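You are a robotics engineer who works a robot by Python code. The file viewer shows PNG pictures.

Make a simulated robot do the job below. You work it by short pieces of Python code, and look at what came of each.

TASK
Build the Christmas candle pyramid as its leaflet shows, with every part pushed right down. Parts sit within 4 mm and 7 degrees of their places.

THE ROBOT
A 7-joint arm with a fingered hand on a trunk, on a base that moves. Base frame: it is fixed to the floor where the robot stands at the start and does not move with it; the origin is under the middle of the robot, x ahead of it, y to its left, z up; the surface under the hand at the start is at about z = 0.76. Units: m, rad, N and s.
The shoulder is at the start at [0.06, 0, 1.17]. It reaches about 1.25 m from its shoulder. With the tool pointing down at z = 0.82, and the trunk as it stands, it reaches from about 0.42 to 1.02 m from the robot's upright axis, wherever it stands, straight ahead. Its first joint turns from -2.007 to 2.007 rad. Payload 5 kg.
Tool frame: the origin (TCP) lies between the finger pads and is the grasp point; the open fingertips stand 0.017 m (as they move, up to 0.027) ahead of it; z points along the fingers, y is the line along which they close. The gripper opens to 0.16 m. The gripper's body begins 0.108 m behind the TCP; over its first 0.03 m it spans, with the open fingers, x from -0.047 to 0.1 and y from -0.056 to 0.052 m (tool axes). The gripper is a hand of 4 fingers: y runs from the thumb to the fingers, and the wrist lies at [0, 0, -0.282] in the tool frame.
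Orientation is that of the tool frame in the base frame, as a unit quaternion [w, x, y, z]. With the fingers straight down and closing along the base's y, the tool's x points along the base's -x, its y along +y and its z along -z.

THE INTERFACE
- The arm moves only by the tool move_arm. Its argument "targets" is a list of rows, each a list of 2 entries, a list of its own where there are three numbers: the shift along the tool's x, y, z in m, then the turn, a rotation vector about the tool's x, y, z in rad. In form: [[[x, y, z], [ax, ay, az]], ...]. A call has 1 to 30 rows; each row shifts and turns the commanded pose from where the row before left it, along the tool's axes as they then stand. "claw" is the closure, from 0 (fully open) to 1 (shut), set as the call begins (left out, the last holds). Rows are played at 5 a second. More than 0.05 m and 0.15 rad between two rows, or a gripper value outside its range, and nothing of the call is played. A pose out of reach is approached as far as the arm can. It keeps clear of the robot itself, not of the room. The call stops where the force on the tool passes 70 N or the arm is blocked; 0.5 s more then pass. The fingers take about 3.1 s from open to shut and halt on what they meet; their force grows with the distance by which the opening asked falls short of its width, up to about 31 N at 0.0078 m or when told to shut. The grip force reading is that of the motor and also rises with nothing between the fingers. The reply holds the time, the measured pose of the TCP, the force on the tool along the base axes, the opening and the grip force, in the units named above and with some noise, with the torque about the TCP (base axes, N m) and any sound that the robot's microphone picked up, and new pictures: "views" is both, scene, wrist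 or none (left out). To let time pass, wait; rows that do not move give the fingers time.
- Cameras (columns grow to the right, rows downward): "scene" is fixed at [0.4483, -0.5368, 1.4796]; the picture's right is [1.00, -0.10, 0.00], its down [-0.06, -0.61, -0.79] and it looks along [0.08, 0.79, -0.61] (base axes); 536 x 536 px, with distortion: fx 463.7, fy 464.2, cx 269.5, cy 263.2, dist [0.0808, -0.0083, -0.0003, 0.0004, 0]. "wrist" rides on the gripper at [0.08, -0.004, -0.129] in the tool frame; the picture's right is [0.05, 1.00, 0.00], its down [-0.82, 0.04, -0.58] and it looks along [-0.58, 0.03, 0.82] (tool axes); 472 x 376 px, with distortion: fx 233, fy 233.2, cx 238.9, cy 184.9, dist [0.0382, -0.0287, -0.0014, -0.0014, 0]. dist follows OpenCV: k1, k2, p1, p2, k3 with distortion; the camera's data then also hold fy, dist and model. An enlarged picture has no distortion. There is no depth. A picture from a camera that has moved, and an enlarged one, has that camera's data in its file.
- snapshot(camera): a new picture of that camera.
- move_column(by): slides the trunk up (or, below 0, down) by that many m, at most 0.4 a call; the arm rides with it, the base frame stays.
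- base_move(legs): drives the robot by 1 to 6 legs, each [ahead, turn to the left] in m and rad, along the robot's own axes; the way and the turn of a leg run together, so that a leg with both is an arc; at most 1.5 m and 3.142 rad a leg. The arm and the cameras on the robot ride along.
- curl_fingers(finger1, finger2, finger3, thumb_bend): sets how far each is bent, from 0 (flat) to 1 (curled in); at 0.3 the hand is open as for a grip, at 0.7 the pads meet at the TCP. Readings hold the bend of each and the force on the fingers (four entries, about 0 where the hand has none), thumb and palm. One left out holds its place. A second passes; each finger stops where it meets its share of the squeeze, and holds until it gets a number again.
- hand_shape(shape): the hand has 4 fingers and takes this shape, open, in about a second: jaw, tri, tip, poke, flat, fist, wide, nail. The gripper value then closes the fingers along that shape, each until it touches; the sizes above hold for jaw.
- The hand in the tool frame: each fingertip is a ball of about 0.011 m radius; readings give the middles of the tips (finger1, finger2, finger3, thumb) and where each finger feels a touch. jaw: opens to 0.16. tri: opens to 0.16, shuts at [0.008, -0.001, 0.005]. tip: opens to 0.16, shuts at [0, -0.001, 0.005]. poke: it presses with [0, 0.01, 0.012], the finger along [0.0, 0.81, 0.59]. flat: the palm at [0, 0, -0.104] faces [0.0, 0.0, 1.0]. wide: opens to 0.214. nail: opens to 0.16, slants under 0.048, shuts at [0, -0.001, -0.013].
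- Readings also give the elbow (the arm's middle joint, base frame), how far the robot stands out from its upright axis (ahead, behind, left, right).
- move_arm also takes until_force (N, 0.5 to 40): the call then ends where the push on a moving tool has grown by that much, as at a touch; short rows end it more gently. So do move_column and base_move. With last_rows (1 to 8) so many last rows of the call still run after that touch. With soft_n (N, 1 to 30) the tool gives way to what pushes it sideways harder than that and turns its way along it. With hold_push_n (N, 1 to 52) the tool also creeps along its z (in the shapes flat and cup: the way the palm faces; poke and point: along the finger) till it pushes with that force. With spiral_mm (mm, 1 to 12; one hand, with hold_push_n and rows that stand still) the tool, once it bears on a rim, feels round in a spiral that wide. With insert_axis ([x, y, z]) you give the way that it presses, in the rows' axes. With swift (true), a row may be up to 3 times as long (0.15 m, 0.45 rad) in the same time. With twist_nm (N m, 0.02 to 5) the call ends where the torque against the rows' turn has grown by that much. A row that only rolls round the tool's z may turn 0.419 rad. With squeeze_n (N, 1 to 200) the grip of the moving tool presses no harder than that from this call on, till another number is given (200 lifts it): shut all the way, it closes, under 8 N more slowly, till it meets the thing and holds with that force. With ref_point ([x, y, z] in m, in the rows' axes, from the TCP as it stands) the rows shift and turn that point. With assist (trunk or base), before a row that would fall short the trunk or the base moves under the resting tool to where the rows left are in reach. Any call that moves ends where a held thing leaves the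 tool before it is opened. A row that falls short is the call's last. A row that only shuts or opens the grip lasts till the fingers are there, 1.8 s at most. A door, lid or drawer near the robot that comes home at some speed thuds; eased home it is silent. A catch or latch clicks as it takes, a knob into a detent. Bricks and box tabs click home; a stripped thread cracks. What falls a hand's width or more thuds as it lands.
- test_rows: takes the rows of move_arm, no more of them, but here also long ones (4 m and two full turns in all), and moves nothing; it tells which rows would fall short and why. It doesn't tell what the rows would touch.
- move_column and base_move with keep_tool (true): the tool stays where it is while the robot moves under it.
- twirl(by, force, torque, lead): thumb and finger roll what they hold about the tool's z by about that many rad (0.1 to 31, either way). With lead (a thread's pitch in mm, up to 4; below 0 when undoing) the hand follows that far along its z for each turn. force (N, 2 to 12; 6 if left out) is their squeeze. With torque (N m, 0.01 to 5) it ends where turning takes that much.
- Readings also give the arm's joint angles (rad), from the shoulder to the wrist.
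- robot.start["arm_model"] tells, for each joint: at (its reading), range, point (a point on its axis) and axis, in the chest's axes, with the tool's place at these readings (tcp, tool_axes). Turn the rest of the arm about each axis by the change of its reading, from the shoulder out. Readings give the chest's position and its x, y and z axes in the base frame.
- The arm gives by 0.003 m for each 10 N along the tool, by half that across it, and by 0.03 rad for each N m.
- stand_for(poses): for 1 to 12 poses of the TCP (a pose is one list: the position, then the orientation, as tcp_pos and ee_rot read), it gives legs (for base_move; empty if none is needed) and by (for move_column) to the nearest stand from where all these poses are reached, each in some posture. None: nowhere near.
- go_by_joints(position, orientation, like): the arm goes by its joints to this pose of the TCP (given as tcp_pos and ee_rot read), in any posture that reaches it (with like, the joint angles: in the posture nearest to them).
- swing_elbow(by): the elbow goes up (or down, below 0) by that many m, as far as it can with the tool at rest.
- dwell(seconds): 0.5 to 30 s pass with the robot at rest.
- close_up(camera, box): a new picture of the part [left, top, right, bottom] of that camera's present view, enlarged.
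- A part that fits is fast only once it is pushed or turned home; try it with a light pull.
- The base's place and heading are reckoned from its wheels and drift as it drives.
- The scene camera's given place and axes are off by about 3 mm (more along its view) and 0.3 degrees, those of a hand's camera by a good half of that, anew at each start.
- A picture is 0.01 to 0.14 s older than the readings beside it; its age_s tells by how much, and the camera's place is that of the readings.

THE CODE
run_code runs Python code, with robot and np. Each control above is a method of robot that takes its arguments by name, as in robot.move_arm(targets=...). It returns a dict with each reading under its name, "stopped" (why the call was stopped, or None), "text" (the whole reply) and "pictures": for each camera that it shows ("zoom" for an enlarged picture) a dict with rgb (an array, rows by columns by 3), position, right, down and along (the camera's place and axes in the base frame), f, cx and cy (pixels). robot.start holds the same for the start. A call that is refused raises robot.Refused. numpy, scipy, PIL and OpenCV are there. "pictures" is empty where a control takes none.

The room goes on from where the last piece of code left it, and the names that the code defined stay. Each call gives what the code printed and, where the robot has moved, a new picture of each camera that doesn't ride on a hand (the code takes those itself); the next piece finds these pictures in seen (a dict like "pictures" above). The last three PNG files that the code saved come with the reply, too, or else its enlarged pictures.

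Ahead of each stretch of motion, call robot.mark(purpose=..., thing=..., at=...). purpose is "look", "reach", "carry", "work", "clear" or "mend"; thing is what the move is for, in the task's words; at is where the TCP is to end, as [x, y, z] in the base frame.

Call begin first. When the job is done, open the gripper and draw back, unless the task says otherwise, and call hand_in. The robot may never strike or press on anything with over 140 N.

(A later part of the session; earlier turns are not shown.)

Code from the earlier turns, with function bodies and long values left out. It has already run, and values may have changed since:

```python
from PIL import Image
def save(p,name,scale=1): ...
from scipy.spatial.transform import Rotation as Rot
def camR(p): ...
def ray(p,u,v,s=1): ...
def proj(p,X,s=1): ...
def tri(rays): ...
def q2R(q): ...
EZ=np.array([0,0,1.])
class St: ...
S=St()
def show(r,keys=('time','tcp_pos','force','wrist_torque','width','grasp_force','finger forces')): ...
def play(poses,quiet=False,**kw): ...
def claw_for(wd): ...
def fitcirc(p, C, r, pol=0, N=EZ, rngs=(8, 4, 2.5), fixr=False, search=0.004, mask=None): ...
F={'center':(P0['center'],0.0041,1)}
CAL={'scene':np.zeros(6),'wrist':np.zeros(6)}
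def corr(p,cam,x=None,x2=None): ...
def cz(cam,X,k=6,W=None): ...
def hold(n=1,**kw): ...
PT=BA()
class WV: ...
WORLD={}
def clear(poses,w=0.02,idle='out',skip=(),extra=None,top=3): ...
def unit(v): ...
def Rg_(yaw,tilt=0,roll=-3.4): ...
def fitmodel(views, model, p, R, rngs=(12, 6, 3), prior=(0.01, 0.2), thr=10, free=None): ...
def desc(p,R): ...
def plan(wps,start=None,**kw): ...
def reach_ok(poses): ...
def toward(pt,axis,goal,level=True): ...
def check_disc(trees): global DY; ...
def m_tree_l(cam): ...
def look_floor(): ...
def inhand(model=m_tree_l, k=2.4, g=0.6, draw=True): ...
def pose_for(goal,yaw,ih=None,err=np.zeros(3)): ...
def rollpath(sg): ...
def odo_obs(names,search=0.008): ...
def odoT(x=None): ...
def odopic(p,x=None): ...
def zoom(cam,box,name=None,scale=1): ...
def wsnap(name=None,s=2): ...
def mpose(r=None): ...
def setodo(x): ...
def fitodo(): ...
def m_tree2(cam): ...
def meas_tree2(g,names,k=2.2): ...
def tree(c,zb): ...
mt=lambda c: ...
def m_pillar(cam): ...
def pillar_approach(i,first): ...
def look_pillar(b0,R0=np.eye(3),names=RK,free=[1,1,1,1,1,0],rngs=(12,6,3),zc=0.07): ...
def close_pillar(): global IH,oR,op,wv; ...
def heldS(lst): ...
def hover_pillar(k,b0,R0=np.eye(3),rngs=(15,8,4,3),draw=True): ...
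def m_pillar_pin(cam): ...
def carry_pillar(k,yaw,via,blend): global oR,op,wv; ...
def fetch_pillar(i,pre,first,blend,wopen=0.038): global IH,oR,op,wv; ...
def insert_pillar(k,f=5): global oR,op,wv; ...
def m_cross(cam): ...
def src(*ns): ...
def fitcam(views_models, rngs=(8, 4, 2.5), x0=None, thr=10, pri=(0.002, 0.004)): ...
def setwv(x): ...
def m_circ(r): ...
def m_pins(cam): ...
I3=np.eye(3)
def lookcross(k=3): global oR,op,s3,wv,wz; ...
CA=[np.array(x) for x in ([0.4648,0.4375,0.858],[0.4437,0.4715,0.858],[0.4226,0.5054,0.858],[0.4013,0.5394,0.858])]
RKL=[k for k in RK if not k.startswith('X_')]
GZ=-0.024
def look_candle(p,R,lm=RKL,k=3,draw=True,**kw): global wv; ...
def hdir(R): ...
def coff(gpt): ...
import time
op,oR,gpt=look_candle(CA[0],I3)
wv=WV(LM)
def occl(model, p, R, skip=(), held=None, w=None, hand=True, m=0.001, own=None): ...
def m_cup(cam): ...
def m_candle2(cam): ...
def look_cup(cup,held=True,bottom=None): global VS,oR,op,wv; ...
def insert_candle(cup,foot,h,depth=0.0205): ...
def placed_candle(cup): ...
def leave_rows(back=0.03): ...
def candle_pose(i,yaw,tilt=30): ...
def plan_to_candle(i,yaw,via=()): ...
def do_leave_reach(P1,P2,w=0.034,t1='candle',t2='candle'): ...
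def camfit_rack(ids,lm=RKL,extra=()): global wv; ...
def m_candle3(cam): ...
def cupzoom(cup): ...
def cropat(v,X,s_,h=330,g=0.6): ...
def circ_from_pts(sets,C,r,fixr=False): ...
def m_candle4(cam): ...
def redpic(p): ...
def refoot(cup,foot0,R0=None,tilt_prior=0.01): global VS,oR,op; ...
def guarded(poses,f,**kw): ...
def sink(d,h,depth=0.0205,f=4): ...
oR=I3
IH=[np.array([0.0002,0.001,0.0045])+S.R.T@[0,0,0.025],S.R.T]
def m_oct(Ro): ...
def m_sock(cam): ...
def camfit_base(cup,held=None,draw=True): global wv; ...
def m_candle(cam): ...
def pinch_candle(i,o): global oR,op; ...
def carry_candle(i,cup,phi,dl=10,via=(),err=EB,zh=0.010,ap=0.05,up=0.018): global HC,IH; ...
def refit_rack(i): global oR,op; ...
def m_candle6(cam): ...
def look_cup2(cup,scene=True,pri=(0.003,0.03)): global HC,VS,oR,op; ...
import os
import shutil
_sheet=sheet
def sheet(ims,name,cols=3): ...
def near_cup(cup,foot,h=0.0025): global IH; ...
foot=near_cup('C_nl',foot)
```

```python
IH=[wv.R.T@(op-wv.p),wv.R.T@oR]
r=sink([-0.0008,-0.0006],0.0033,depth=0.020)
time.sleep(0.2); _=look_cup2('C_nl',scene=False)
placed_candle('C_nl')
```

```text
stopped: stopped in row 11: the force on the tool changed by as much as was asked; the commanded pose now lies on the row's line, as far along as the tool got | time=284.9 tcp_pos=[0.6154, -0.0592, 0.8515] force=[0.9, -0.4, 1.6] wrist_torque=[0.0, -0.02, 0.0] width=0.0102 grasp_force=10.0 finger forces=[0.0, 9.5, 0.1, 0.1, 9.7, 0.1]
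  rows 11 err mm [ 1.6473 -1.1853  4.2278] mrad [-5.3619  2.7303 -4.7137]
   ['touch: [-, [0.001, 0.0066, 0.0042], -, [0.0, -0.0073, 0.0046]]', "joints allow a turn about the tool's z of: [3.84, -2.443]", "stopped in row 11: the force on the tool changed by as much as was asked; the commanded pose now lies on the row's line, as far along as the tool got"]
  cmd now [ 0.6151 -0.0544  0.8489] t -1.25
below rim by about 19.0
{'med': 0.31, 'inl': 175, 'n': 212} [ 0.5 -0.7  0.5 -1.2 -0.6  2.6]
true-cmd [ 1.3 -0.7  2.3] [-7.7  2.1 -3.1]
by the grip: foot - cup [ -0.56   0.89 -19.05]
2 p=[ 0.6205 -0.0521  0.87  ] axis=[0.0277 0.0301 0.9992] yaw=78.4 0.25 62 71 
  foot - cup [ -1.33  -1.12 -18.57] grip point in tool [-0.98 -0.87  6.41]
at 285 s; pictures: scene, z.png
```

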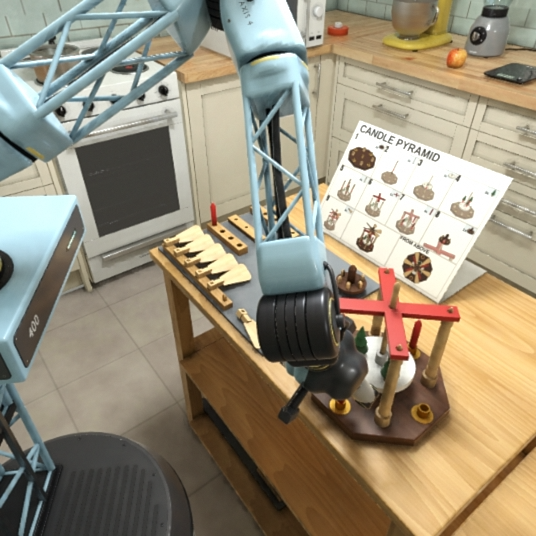

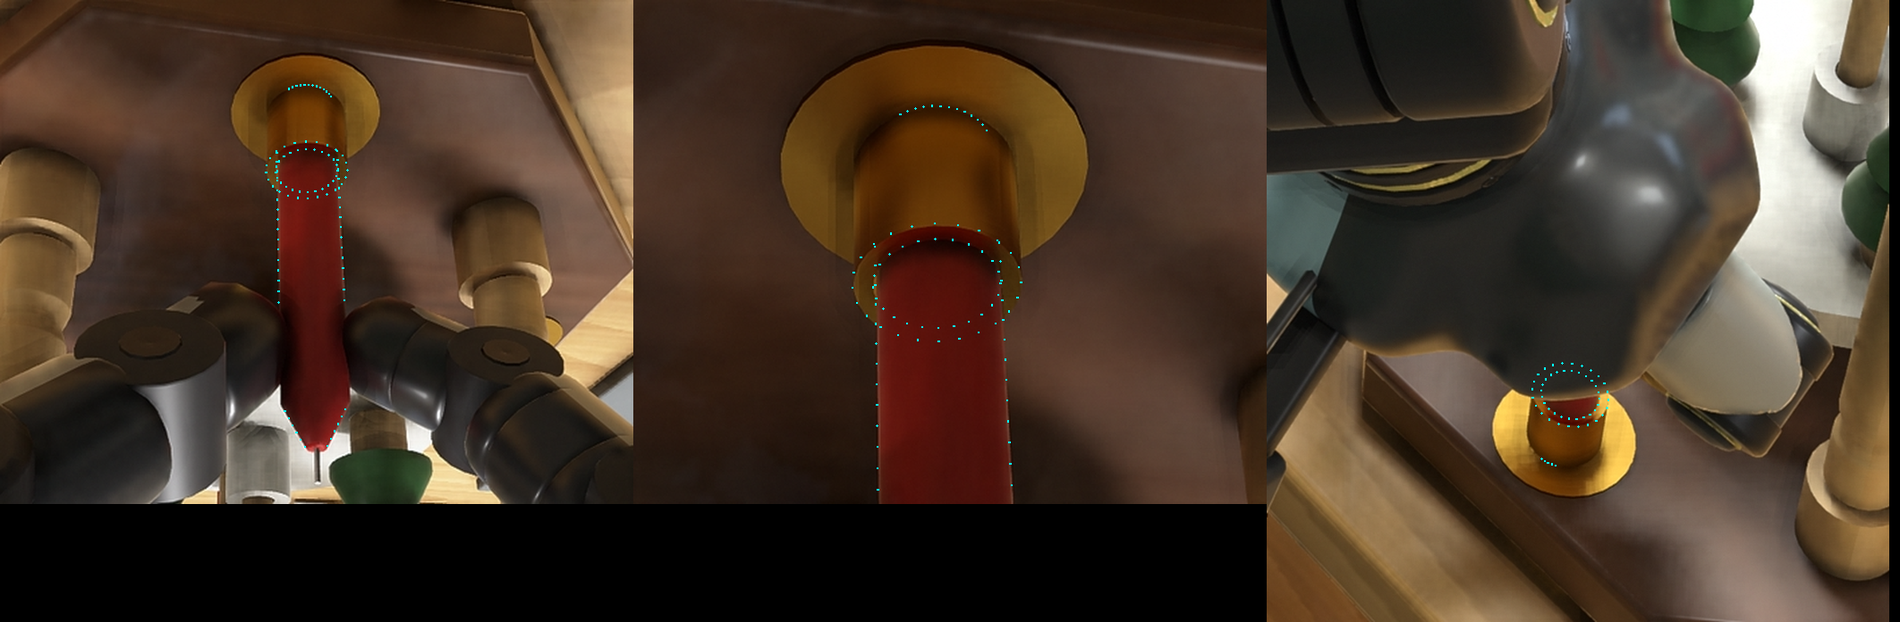

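```python
def fineP(P): return [(a[0]*(1-t)+b[0]*t,a[1] if t<0.5 else b[1]) for a,b in zip(P[:-1],P[1:]) for t in (0,0.33,0.66)]+P[-1:]
def plan_to_candle(i,yaw,via=(),out=0.04,up=0.03):
    P1=leave_rows(); pg_,R=candle_pose(i,yaw); o=hdir(S.R)
    P2=plan([(P1[-1][0]+out*o+[0,0,up],S.R)]+list(via)+[(pg_+[0,0,0.065]+0.005*hdir(R),R),(pg_,R)],start=P1[-1],blend=0.035,v=0.04,v0=0.5,v1=0.2)
    print(len(P2),clear(fineP(P1[2:]+P2),0.034,'both',top=7),reach_ok(P1+P2)); print(np.round([np.linalg.norm((p-0.282*R[:,2])[:2]) for p,R in P2],3)); return P1,P2
P1,P2=plan_to_candle(3,150,via=[(np.array([0.535,0.0,0.905]),Rg_(140,20,-2.8)),(np.array([0.50,0.22,0.905]),Rg_(150,18,-2.8))],out=0.025,up=0.022)
```

```text
20 [(6.2, 'candle3', 'thumbtip', 65), (6.6, 'pcC_nl', 'thumbtip', 0), (16.4, 'cross', 'thumb', 21), (22.0, 'ppP_left', 'thumb', 21), (25.3, 'blade4', 'f2tip', 66), (26.0, 'ppP_near', 'thumb', 0), (27.8, 'racks', 'thumbtip', 66)] every row is in reach
[0.513 0.502 0.494 0.487 0.48  0.477 0.477 0.481 0.486 0.484 0.481 0.481 0.484 0.49  0.498 0.508 0.519 0.529 0.531 0.532]
at 285 s; pictures: scene
```

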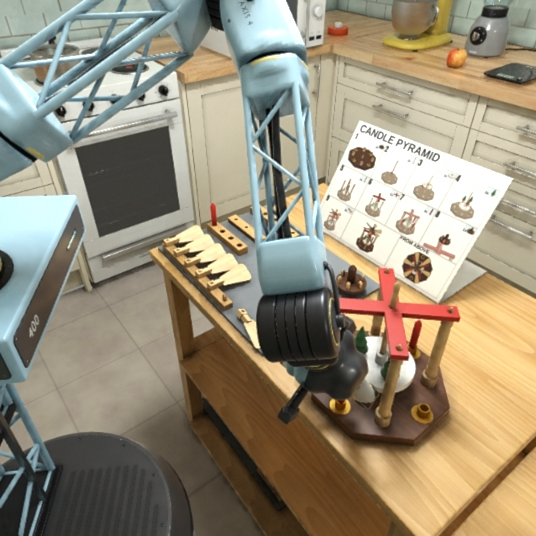

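```python
r=do_leave_reach(P1,P2)
camfit_rack([3]); o=coff(CA[3]+[0,0,GZ]); wsnap('w.png',2)
```

```text
stopped: None | time=287.4 tcp_pos=[0.593, -0.0774, 0.8672] force=[0.0, 0.0, -0.1] wrist_torque=[-0.02, 0.03, 0.0] width=0.0332 grasp_force=0.1 finger forces=[0.0, 0.0, 0.0, 0.0, 0.1, 0.1]
stopped: None | time=291.9 tcp_pos=[0.4036, 0.5351, 0.8392] force=[-0.3, 0.6, 0.4] wrist_torque=[0.0, 0.01, 0.02] width=0.0333 grasp_force=0.0 finger forces=[0.0, 0.1, 0.0, 0.0, 0.0, 0.1]
  rows 20 err mm [ 4.4468 -0.7951  1.7679] mrad [-5.3988  1.5888 -4.556 ]
   ["joints allow a turn about the tool's z of: [6.283, -0.524]"]
{'med': 0.46, 'inl': 92, 'n': 110} [-1.3 -0.2  0.2  1.4 -1.4  2.4]
true-cmd [ 5.5 -1.1  1.7] [-4.8 -0.5 -2.3]
offset along, across, up [ 1.83  2.85 -1.34]
at 292 s; pictures: scene, o.png, w.png
```

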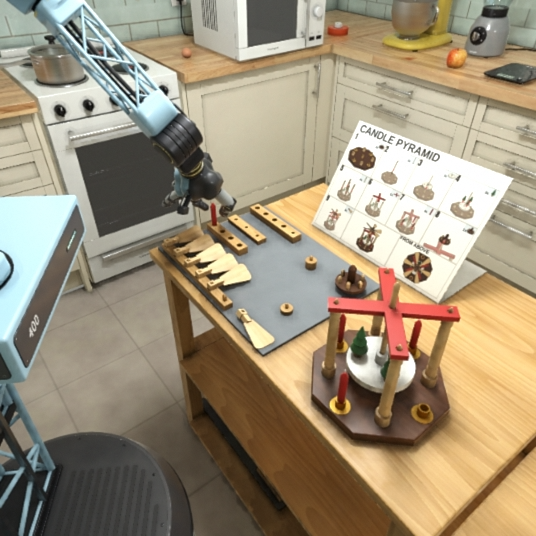

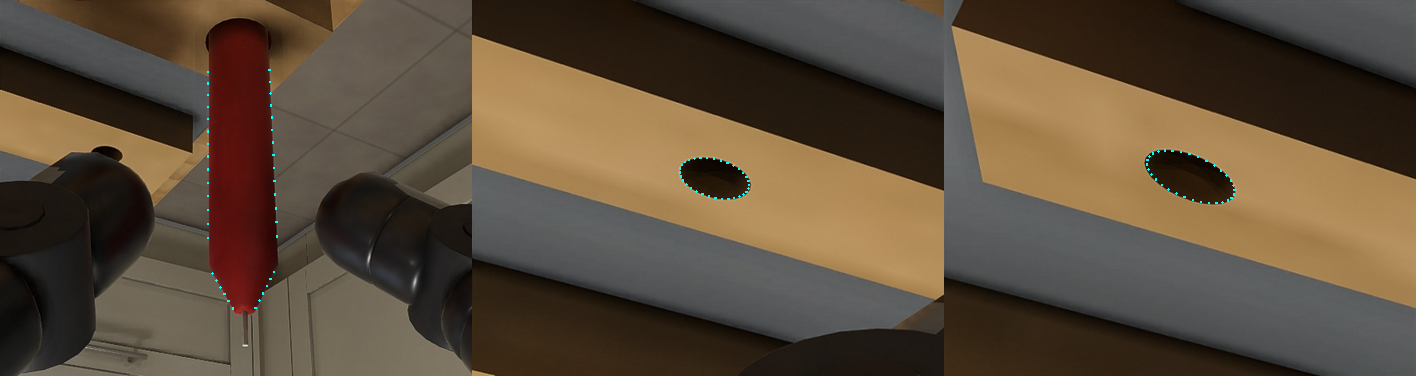

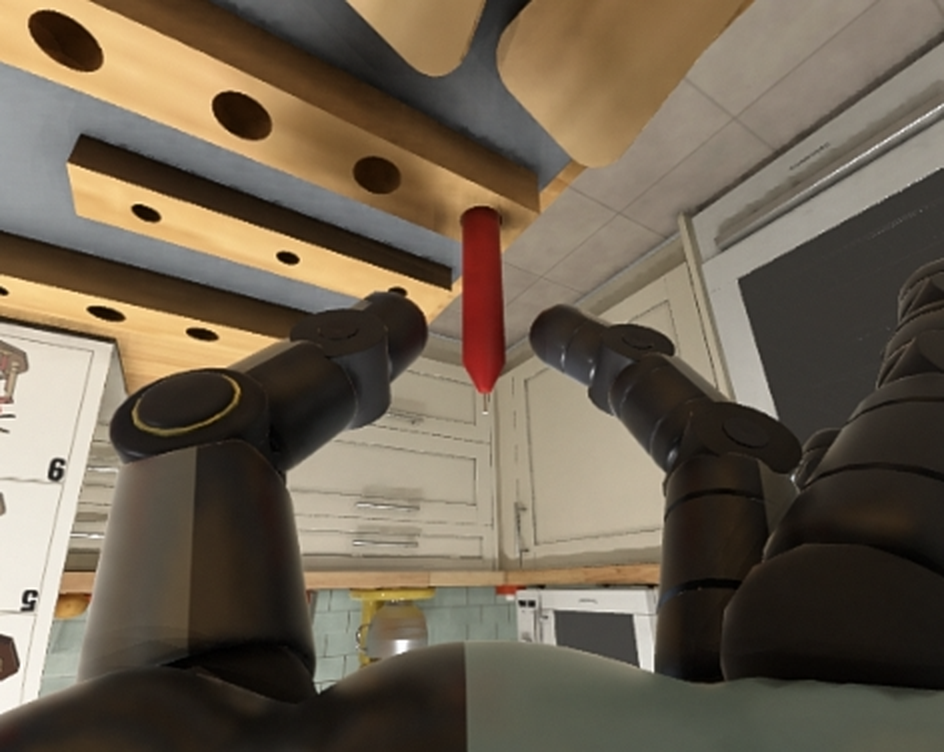

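```python
print(S.last['joint angles'] if 'joint angles' in S.last else S.last.keys(), [ (j['range']) for j in robot.start['arm_model']['joints']] if 'joints' in robot.start['arm_model'] else robot.start['arm_model'])
for r_ in S.log[-6:]: print(r_.get('joint angles'), r_.get('elbow'))
op=CA[3].copy(); oR=I3
keep=WORLD['candle3']
P,gp=carry_candle(3,'C_nr',303.7,dl=8,via=[([0.50,0.22,0.905],Rg_(175,28,-2.8)),([0.525,-0.04,0.90],Rg_(195,30,-2.8)),([0.62,-0.175,0.90],Rg_(212,30,-2.8)),([0.76,-0.16,0.895],None)],zh=0.007,ap=0.03,up=0.008)
WORLD['candle3']=keep
```

```text
[-1.676, 0.93, -0.834, 2.222, -0.976, -0.705, -0.326] {'at': [-0.28641, 0.52238, 0.14888, 1.68983, -0.09111, 0.93567, -1.10078], 'range': [[-1.95477, 1.95477], [-0.31416, 2.70526], [-2.56563, 2.56563], [0.03491, 2.56563], [-2.86234, 2.86234], [-2.00713, 2.00713], [-3.00197, 3.00197]], 'point': [[0.0599, -0.0002, -0.0999], [0.0599, -0.0002, 0.0001], [0.1316, 0.0209, 0.1299], [0.3325, 0.0867, 0.4114], [0.4629, 0.1485, 0.3586], [0.6878, 0.2629, 0.1729], [0.6878, 0.263, 0.1029]], 'axis': [[0.0001, 0.0002, -1.0], [-0.2825, 0.9593, 0.0001], [0.4786, 0.1408, 0.8667], [-0.4027, 0.9123, 0.0742], [0.7179, 0.3651, -0.5928], [-0.4527, 0.8917, 0.0009], [0.0001, 0.0011, -1.0]], 'slides': [False, False, False, False, False, False, False], 'tcp': [0.6879, 0.2632, -0.1088], 'tool_axes': [[-1.0, 0.0001, -0.0001], [0.0001, 1.0, 0.0011], [0.0001, 0.0011, -1.0]]}
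[-1.405, 0.836, -0.288, 1.881, -0.534, 0.627, 0.742] [0.1405, 0.3888, 1.4692]
[-0.531, 0.984, -1.044, 2.253, -1.389, -1.22, -0.827] [0.4493, 0.1823, 1.4278]
[-0.52, 0.991, -1.031, 2.26, -1.368, -1.229, -0.852] [0.45, 0.1781, 1.4226]
[-0.497, 1.023, -0.997, 2.257, -1.328, -1.227, -0.883] [0.4633, 0.1713, 1.4092]
[-0.471, 0.995, -1.028, 2.295, -1.37, -1.25, -0.927] [0.4627, 0.1604, 1.4233]
[-1.676, 0.93, -0.834, 2.222, -0.976, -0.705, -0.326] [0.0503, 0.419, 1.4406]
30 [(4.0, 'cross', 'thumb', 41), (6.9, 'sockets', 'held', 78), (8.4, 'ppP_left', 'thumb', 41), (13.9, 'ppP_near', 'idle', 78), (22.1, 'ppP_right', 'thumb', 78), (23.1, 'blade2', 'held', 9)] every row is in reach
at 292 s; pictures: scene
```

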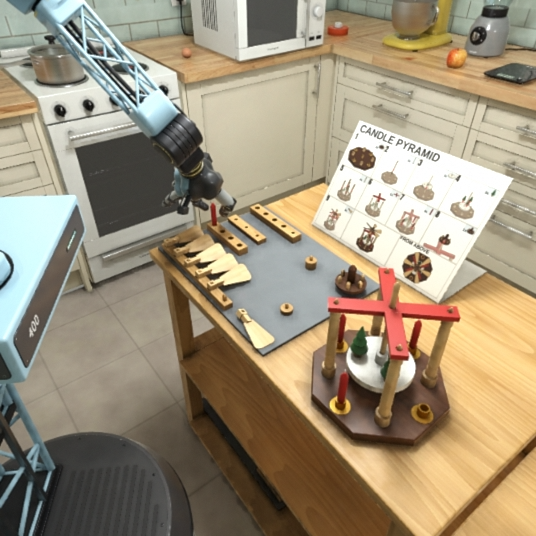

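```python
d=0.0016*hdir(S.R)+0.0015*unit(S.R[:,1]*[1,1,0])+[0,0,-0.0015]
r=play([(S.p+d,S.R)]*2,claw=claw_for(0.024),quiet=True); show(r); time.sleep(0.3)
refit_rack(3); o=coff(op+oR@[0,0,GZ])
```

```text
stopped: None | time=292.7 tcp_pos=[0.4001, 0.5345, 0.8376] force=[0.3, 0.0, 0.6] wrist_torque=[0.0, 0.03, -0.02] width=0.0261 grasp_force=4.3 finger forces=[0.0, 0.1, 0.0, 0.0, 0.0, 0.0]
{'med': 0.21, 'inl': 61, 'n': 70} [-0.3  1.7  3.5 -9.   0.1 -2.4]
true-cmd [4.7 2.1 0.5] [-11.9  10.1  -4.8]
p=[0.4015 0.538  0.859 ] axis=[ 0.0038 -0.0104  0.9999] yaw=0.0 {'med': 0.42, 'inl': 60, 'n': 76, 'sd': [0.09, 0.17, 0.1, 3.89, 2.19, 4.0]}
grip point in tool [ 1.84 -1.84  1.29]
offset along, across, up [ 3.37 -1.64  2.27]
at 293 s; pictures: scene, o.png
```

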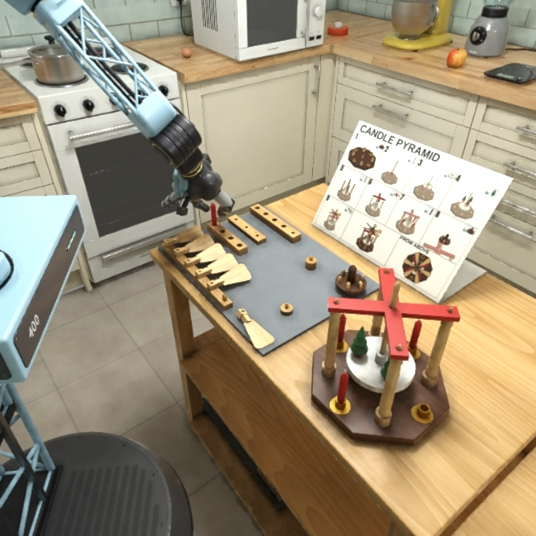

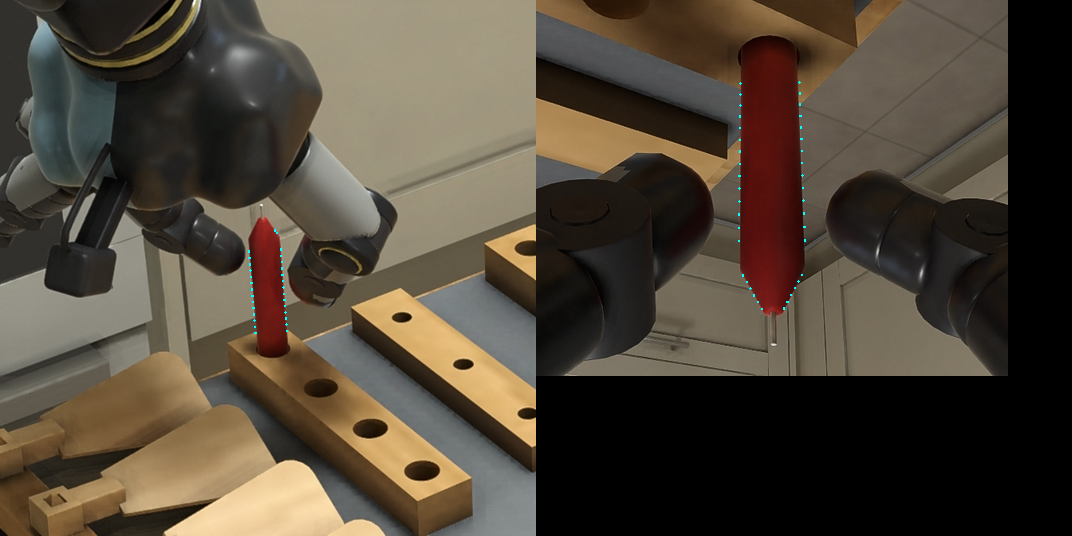

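```python
st=robot.start; w0=st['pictures']['wrist']; Rt=q2R(st['ee_rot']); pt=np.array(st['tcp_pos'])
print(Rt.T@(np.array(w0['position'])-pt), camR(w0)@Rt)
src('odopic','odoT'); print(CAL)
W=robot.snapshot(camera='wrist'); print([k for k in W.keys()]); print(W['pictures']['wrist']['position'])
```

```text
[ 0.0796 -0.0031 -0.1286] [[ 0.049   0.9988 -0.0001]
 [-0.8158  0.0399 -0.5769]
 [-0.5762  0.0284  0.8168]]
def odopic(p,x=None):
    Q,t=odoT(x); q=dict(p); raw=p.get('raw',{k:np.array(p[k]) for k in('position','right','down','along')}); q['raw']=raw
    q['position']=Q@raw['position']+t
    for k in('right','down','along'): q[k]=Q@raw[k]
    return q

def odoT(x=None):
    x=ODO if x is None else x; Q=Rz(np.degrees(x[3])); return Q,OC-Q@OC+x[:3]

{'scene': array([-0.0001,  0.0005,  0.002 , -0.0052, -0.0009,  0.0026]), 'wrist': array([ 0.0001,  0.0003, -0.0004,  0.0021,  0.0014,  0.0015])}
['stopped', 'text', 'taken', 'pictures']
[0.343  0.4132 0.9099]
at 293 s; pictures: none, as the robot has not moved
```

```python
MM=camR(w0)@Rt; MM=Rot.from_matrix(MM).as_matrix(); MP=np.array([0.0798,-0.0038,-0.1287])
def toolpose(W):
    R=Rot.from_matrix(camR(W).T@MM).as_matrix(); return np.array(W['position'])-R@MP,R
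def setwv(x,quiet=False):
    wv.x=x; Wc=corr(wv.W,'wrist'); c=corr(wv.W,'wrist',None,x); Q=camR(c).T@camR(Wc); p,R=toolpose(wv.W)
    wv.p=c['position']+Q@(p-Wc['position']); wv.R=Q@R; wv.err=wv.p-S.p
    if not quiet: print('true-cmd',np.round(1000*wv.err,1),np.round(1000*Rot.from_matrix(wv.R@S.R.T).as_rotvec(),1),'picture-reading',np.round(1000*(p-mpose()[0]),1))
_WV=WV
def WV(names=(),quiet=True,**k):
    global wv
    wv=_WV(names,quiet=True,**k); setwv(wv.x,quiet); return wv
s6=cz('scene',CA[1]*[1,1,0]+[0,0,0.789],6)
for i in range(3):
    C,r_,e,sh=fitcirc(s6,[*CA[i][:2],0.7888],0.0074,1,search=0.002); print(i,C,r_,e,sh); F['CH%d'%i]=(C,r_,1)
RKL2=RKL+['CH0','CH1','CH2']
camfit_rack([],lm=RKL2)
c=CA[3]+[0,0,-0.032]; vs=[wv.z(c,3),cz('scene',c,6)]; mm=occl(m_candle,CA[3],I3,skip=('candle3','racks'),m=0.0005)
for v in (vs[:1],vs):
    op,oR,inf=fitmodel(v,mm,CA[3],I3,rngs=(10,5,2.5),prior=(0.005,0.01),free=[1,1,1,1,1,0]); print(desc(op,oR),inf); o=coff(op+oR@[0,0,GZ])
```

```text
0 [0.4647 0.4385 0.7888] 0.0075729954507921795 0.07840981836975477 1.0
1 [0.4435 0.4725 0.7888] 0.007574708800041513 0.11669357843665361 1.0
2 [0.4224 0.5065 0.7888] 0.00761534281845711 0.1481621213037675 1.0
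{'med': 0.75, 'inl': 94, 'n': 154} [ 3.  -0.7  4.3 -0.7 14.2  6. ]
true-cmd [ 5.2  1.4 -0.3] [ -8.8  -7.4 -11.6] picture-reading [ 1.3 -1.4  0.5]
p=[0.4027 0.5435 0.8557] axis=[-0.0104  0.0015  0.9999] yaw=0.0 {'med': 0.17, 'inl': 44, 'n': 46, 'sd': [0.2, 0.4, 0.17, 3.6, 2.0, 4.0]}
offset along, across, up [-2.1   0.34 -0.22]
p=[0.4014 0.5408 0.8569] axis=[0.0006 0.0155 0.9999] yaw=0.0 {'med': 0.31, 'inl': 61, 'n': 78, 'sd': [0.07, 0.14, 0.09, 3.29, 1.93, 4.0]}
offset along, across, up [1.27 0.26 0.94]
at 293 s; pictures: o.png
```

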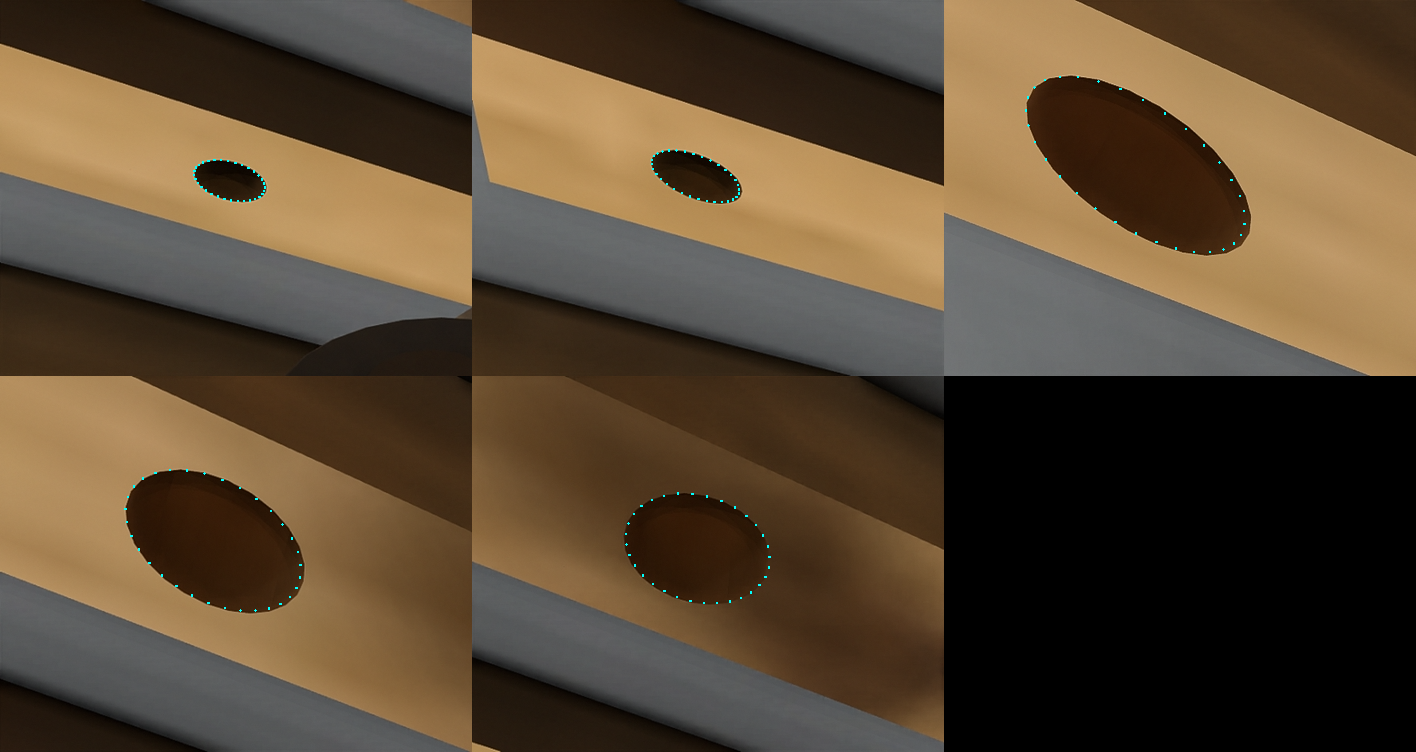

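```python
for i in range(3):
    X=tri([ray(s6,*proj(s6,F['CH%d'%i][0])),(CA[i],EZ)])[0]; print(X); F['CH%d'%i]=(X,0.00757,1)
camfit_rack([],lm=RKL2)
def both_fit(i):
    global op,oR
    c=CA[i]+[0,0,-0.032]; vs=[wv.z(c,3),cz('scene',c,6)]; mm=occl(m_candle,CA[i],I3,skip=('candle%d'%i,'racks'),m=0.0005,w=0.04)
    for v in (vs[:1],vs):
        op,oR,inf=fitmodel(v,mm,CA[i],I3,rngs=(10,5,2.5),prior=(0.005,0.01),free=[1,1,1,1,1,0]); print(desc(op,oR),inf['med'],inf['inl'],inf['n']); o=coff(op+oR@[0,0,GZ])
    print('nominal'); coff(CA[i]+[0,0,GZ])
both_fit(3); setwv(np.zeros(6)); both_fit(3)
```

```text
[0.4647 0.4375 0.7895]
[0.4436 0.4715 0.7895]
[0.4225 0.5054 0.7895]
{'med': 0.58, 'inl': 108, 'n': 155} [ 0.2  0.5  1.7 -2.  -1.2 -0.5]
true-cmd [ 4.8 -0.5  1.7] [-4.4  4.2 -0.3] picture-reading [ 1.3 -1.4  0.5]
p=[0.4025 0.5415 0.8576] axis=[ 0.0009 -0.0031  1.    ] yaw=0.0 0.16 44 45
offset along, across, up [-2.09  0.35 -0.19]
p=[0.4013 0.5391 0.8586] axis=[-0.0018 -0.0083  1.    ] yaw=-0.0 0.35 72 75
offset along, across, up [0.37 0.24 0.73]
nominal
offset along, across, up [0.34 0.34 0.16]
true-cmd [ 4.4 -2.1  2.2] [-3.   2.5 -1.2] picture-reading [ 1.3 -1.4  0.5]
p=[0.4021 0.5399 0.8582] axis=[ 0.0004 -0.0022  1.    ] yaw=0.0 0.15 44 45
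offset along, across, up [-2.17  0.35 -0.23]
p=[0.4014 0.5384 0.8588] axis=[-0.001  -0.0047  1.    ] yaw=0.0 0.34 73 76
offset along, across, up [-0.58  0.28  0.36]
nominal
offset along, across, up [-1.25  0.79 -0.39]
at 293 s; pictures: o.png
```

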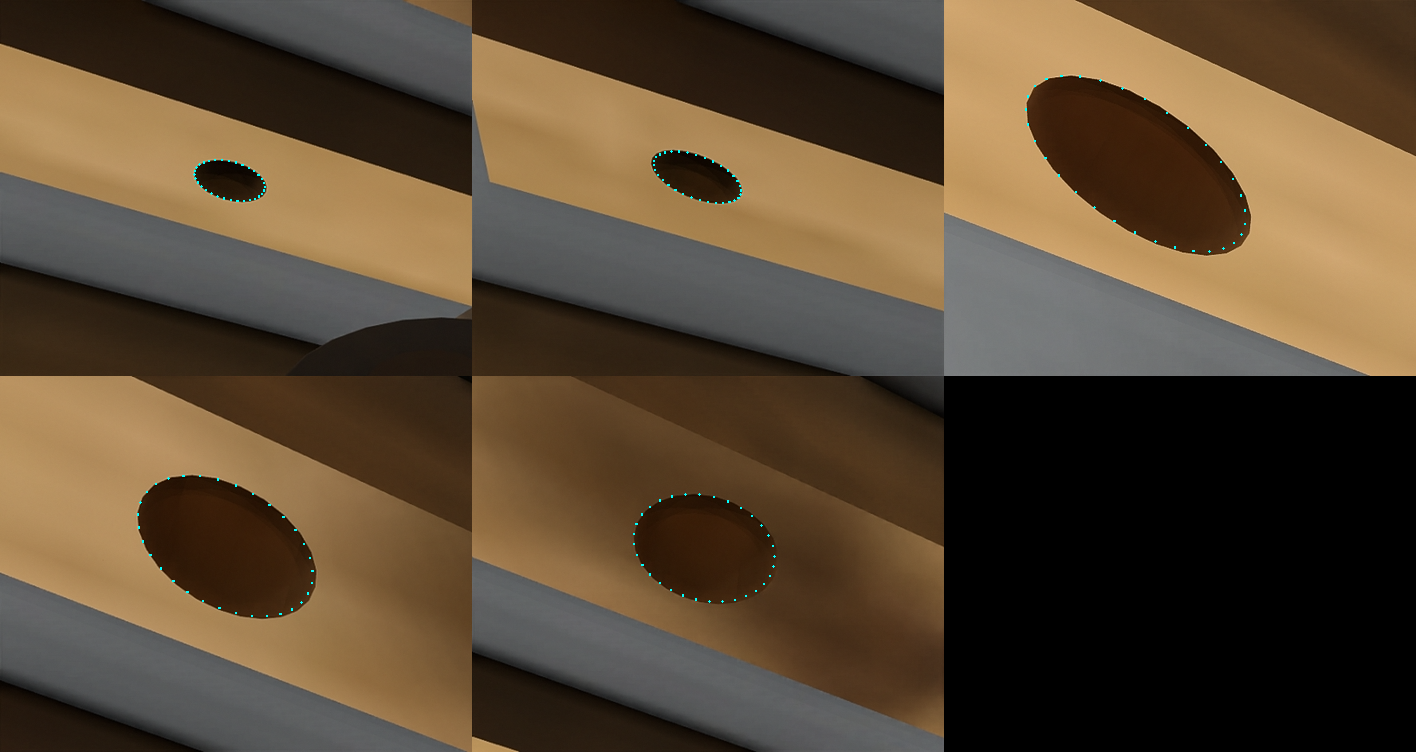

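```python
r=hold(1,claw=1.0,squeeze_n=10); print(r['fingertips']); time.sleep(0.2)
camfit_rack([],lm=RKL2); both_fit(3)
P,gp=carry_candle(3,'C_nr',303.7,dl=10,via=[([0.485,0.22,0.905],Rg_(178,28,-2.8)),([0.505,-0.04,0.90],Rg_(200,30,-2.8)),([0.62,-0.18,0.90],Rg_(214,30,-2.8)),([0.76,-0.16,0.895],None)],zh=0.007,ap=0.03,up=0.008)
print(np.round([np.linalg.norm((p-0.282*R[:,2])[:2]) for p,R in P],3))
```

```text
stopped: None | time=294.2 tcp_pos=[0.4001, 0.5345, 0.8376] force=[0.3, 0.4, 0.3] wrist_torque=[-0.01, -0.01, 0.03] width=0.009 grasp_force=9.6 finger forces=[0.1, 9.2, 0.1, 0.0, 9.1, 0.0]
  rows 1 err mm [ 3.0666 -0.7435  1.6679] mrad [-4.7156  4.2331 -3.8324]
   ['mean force: [0.1, 0.13, 0.16]', 'touch: [-, [0.0006, 0.0066, 0.0061], -, [0.0013, -0.0062, 0.0042]]', "joints allow a turn about the tool's z of: [6.283, -0.524]"]
[[0.0305, 0.1102, -0.0035], [0.0004, 0.0143, 0.0054], [-0.0305, 0.1114, -0.0042], [-0.0002, -0.0177, 0.0037]]
{'med': 0.6, 'inl': 136, 'n': 187} [-0.9 -0.2  1.5  1.1 -6.  -0.8]
true-cmd [ 5.  -0.9  1.6] [-0.5  5.   3.9] picture-reading [ 1.3 -1.4  0.5]
p=[0.4027 0.5415 0.8579] axis=[-0.0066  0.0022  1.    ] yaw=0.0 0.08 35 35
offset along, across, up [-2.45  0.33  0.13]
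p=[0.4012 0.5384 0.8591] axis=[-0.0088 -0.0033  1.    ] yaw=-0.0 0.27 53 58
offset along, across, up [0.79 0.16 1.34]
nominal
offset along, across, up [0.07 0.69 0.25]
30 [(6.9, 'sockets', 'held', 78), (18.0, 'cross', 'idle', 78), (18.6, 'ppP_near', 'idle', 78), (22.3, 'ppP_right', 'thumb', 78), (24.4, 'blade2', 'held', 8), (24.5, 'blade3', 'held', 7)] every row is in reach
[0.53  0.53  0.53  0.529 0.514 0.5   0.489 0.483 0.481 0.482 0.488 0.496 0.504 0.512 0.522 0.536 0.552 0.57  0.596 0.63  0.669 0.707 0.747 0.789
 0.827 0.865 0.896 0.9   0.891 0.877]
at 294 s; pictures: scene, o.png
```

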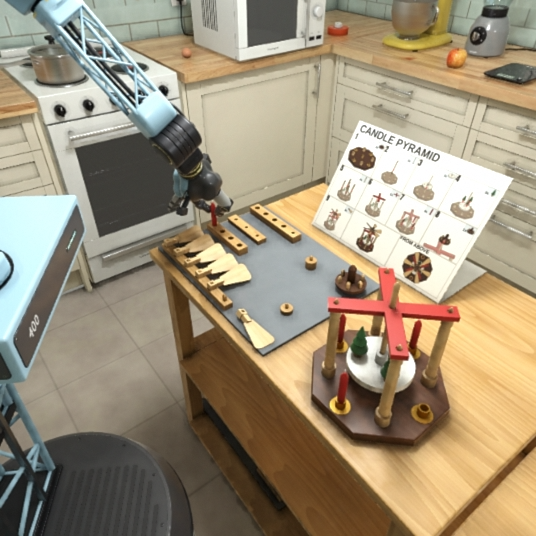

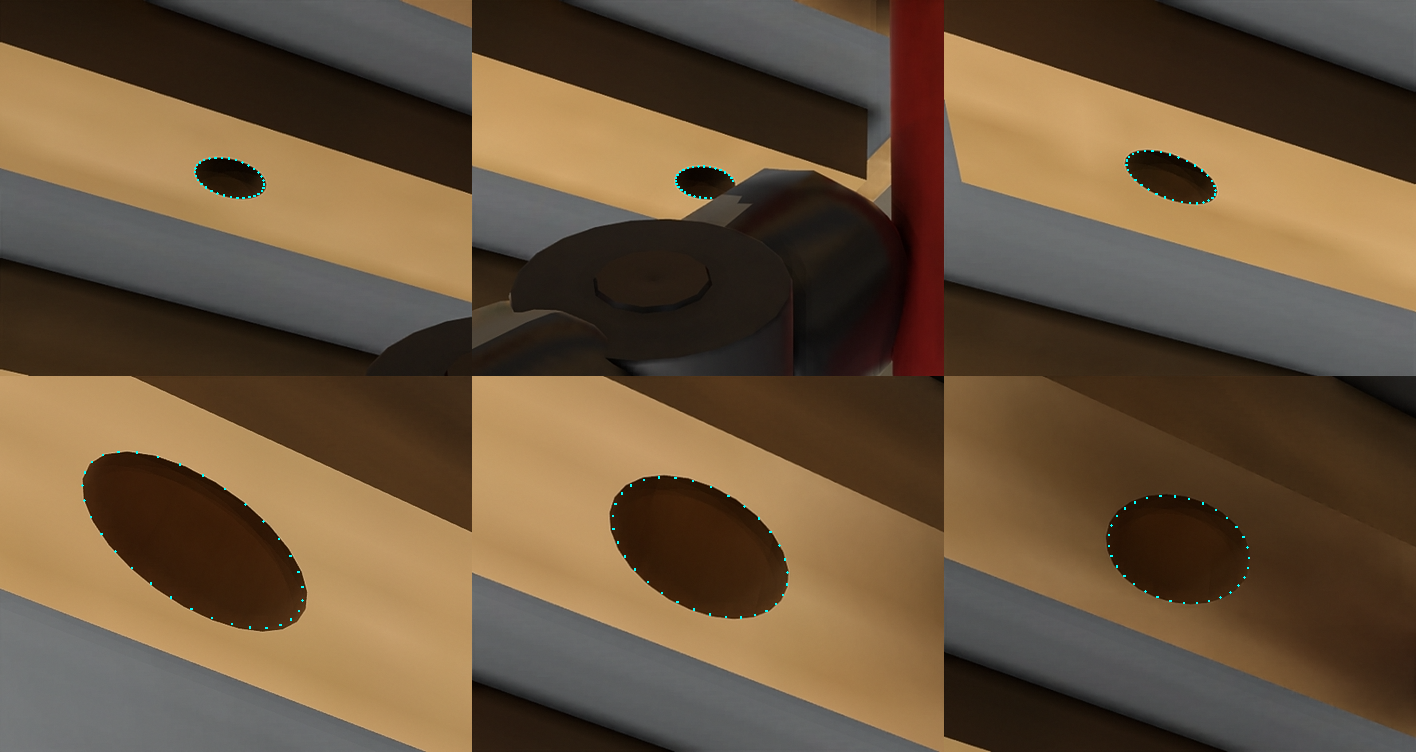

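```python
robot.mark(purpose='carry',thing='candle',at=(gp-[0,0,0.025]).tolist())
r=play(P); assert not r['stopped']; time.sleep(0.35); print(r['joint angles'])
foot=look_cup2('C_nr',scene=True)
```

```text
stopped: None | time=300.8 tcp_pos=[0.7575, -0.0853, 0.8767] force=[-0.3, -0.6, 0.3] wrist_torque=[0.05, 0.0, 0.0] width=0.009 grasp_force=9.5 finger forces=[0.0, 8.8, 0.0, 0.0, 8.8, 0.1]
  rows 30 err mm [ 3.7636 -1.1748  2.9362] mrad [-2.66    0.2163 -1.198 ]
   ['touch: [-, [-0.0005, 0.0067, 0.0056], -, [0.0015, -0.0079, 0.0043]]', "joints allow a turn about the tool's z of: [4.538, -1.571]"]
[-0.29, 1.26, -0.979, 1.285, -2.115, -1.648, -1.524]
{'med': 0.4, 'inl': 220, 'n': 277} [-1.1 -0.2  0.1  2.3 -1.5 -0.1]
true-cmd [ 3.1 -1.6  1.4] [-0.3  2.6 -0.2] picture-reading [-1.1 -1.2 -1.6]
by the grip: foot - cup [1.73 0.54 8.08]
2 p=[ 0.7554 -0.0787  0.8963] axis=[-0.0203  0.0086  0.9998] yaw=72.1 0.21 125 130 
  foot - cup [1.97 1.4  7.72] grip point in tool [-1.41 -0.17  4.69]
3 p=[ 0.757  -0.0802  0.8972] axis=[-0.0075 -0.0029  1.    ] yaw=72.1 0.26 148 160 
  foot - cup [2.49 0.91 8.58] grip point in tool [-0.27 -0.25  3.03]
at 301 s; pictures: scene, z.png
```

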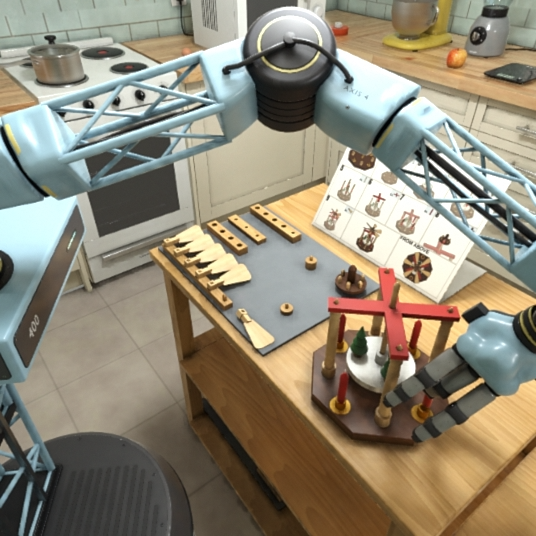

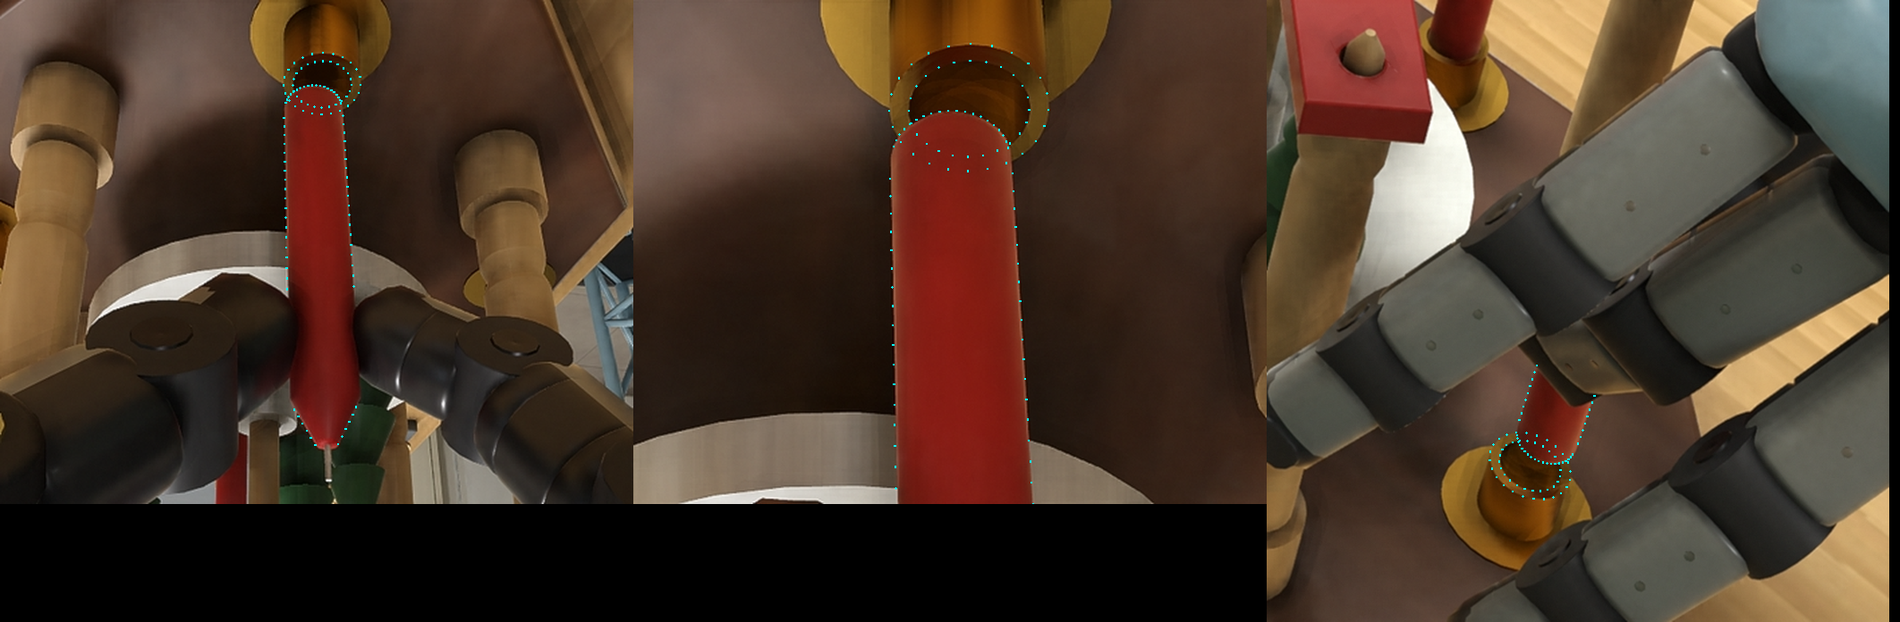

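```python
foot=near_cup('C_nr',foot)
```

```text
stopped: None | time=301.6 tcp_pos=[0.753, -0.0852, 0.8714] force=[0.5, -0.1, 0.0] wrist_torque=[0.0, -0.03, -0.02] width=0.009 grasp_force=10.4 finger forces=[0.0, 8.8, 0.1, 0.1, 8.9, 0.0]
{'med': 0.41, 'inl': 199, 'n': 255} [ 1.8 -0.4  0.9  4.5 -2.  -0.4]
true-cmd [ 2.8 -1.4  2.2] [ 4.   4.4 -0.6] picture-reading [ 3.7 -0.2 -1.5]
by the grip: foot - cup [-0.44  0.5   3.33]
2 p=[ 0.7531 -0.0792  0.8911] axis=[-0.0123  0.0079  0.9999] yaw=72.1 0.19 125 129 
  foot - cup [-0.97  0.98  2.49] grip point in tool [-1.49 -0.14  4.73]
3 p=[ 0.7551 -0.0809  0.8922] axis=[ 0.0028 -0.0049  1.    ] yaw=72.1 0.29 152 156 
  foot - cup [-0.34  0.38  3.51] grip point in tool [-0.16 -0.25  2.76]
at 302 s; pictures: scene, z.png
```

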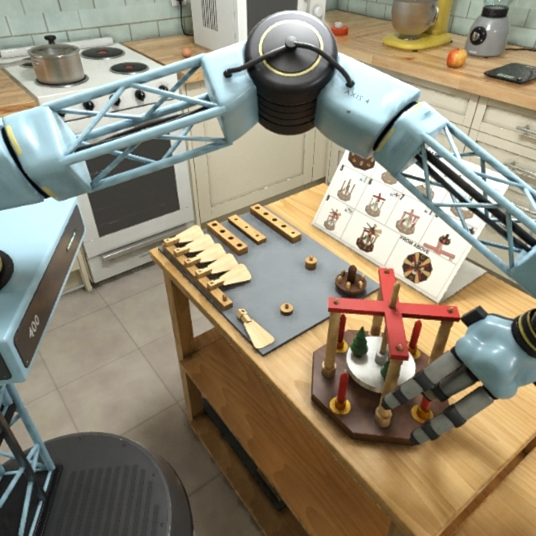

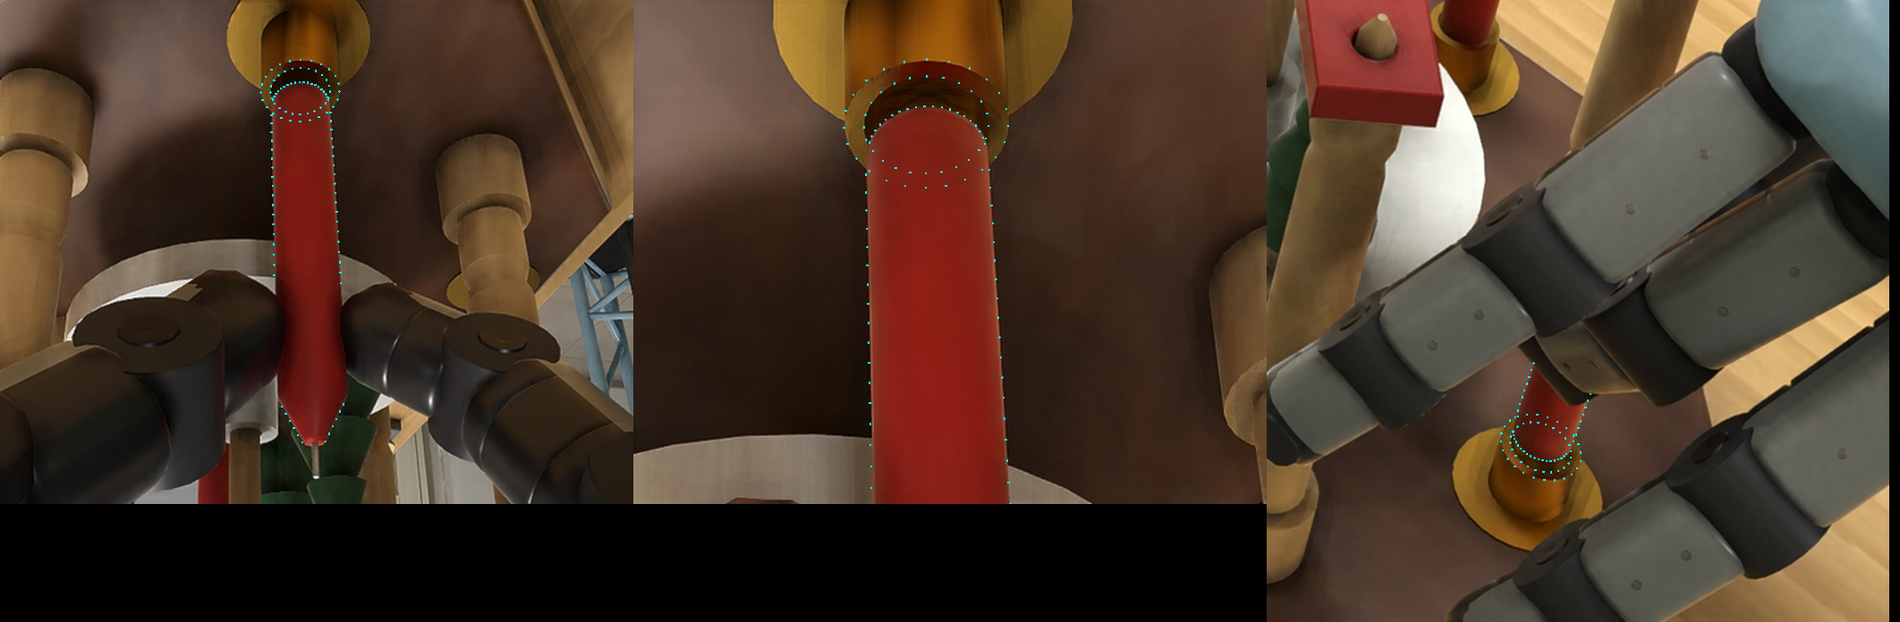

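```python
IH=[wv.R.T@(op-wv.p),wv.R.T@oR]
r=sink([0.0003,-0.0003],0.0035,depth=0.020)
time.sleep(0.2); _=look_cup2('C_nr',scene=False)
placed_candle('C_nr')
zh=cz('scene',PT['hub']-[0,0,0.025],6); save(zh,'h.png',2)
zl=cz('scene',[0.83,0.215,0.85],2.5); save(zl,'l.png',2)
```

```text
stopped: stopped in row 11: the force on the tool changed by as much as was asked; the commanded pose now lies on the row's line, as far along as the tool got | time=304.4 tcp_pos=[0.7551, -0.0872, 0.8503] force=[-0.1, 1.2, 1.9] wrist_torque=[0.04, 0.02, 0.0] width=0.0091 grasp_force=9.7 finger forces=[0.0, 9.8, 0.0, 0.0, 10.1, 0.0]
  rows 11 err mm [ 3.065  -2.0657  6.1217] mrad [-0.5985  2.0314 -2.1548]
   ['touch: [-, [-0.0004, 0.0054, 0.0062], -, [0.0009, -0.007, 0.0036]]', "joints allow a turn about the tool's z of: [4.538, -1.745]", "stopped in row 11: the force on the tool changed by as much as was asked; the commanded pose now lies on the row's line, as far along as the tool got"]
  cmd now [ 0.7535 -0.0809  0.8458] t -2.92
below rim by about 19.0
{'med': 0.4, 'inl': 166, 'n': 203} [ 0.1 -1.2  0.6  2.3 -1.  -2.6]
true-cmd [ 2.6 -1.8  4.2] [ 3.3  4.5 -0.7] picture-reading [-0.1  0.3  0.1]
by the grip: foot - cup [ -0.21  -0.37 -16.98]
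2 p=[ 0.7509 -0.0782  0.8698] axis=[-0.069   0.0512  0.9963] yaw=72.0 0.27 69 75 
  foot - cup [  1.85  -1.84 -18.5 ] grip point in tool [-2.13  0.05  5.95]
at 304 s; pictures: scene, z.png, h.png, l.png
```

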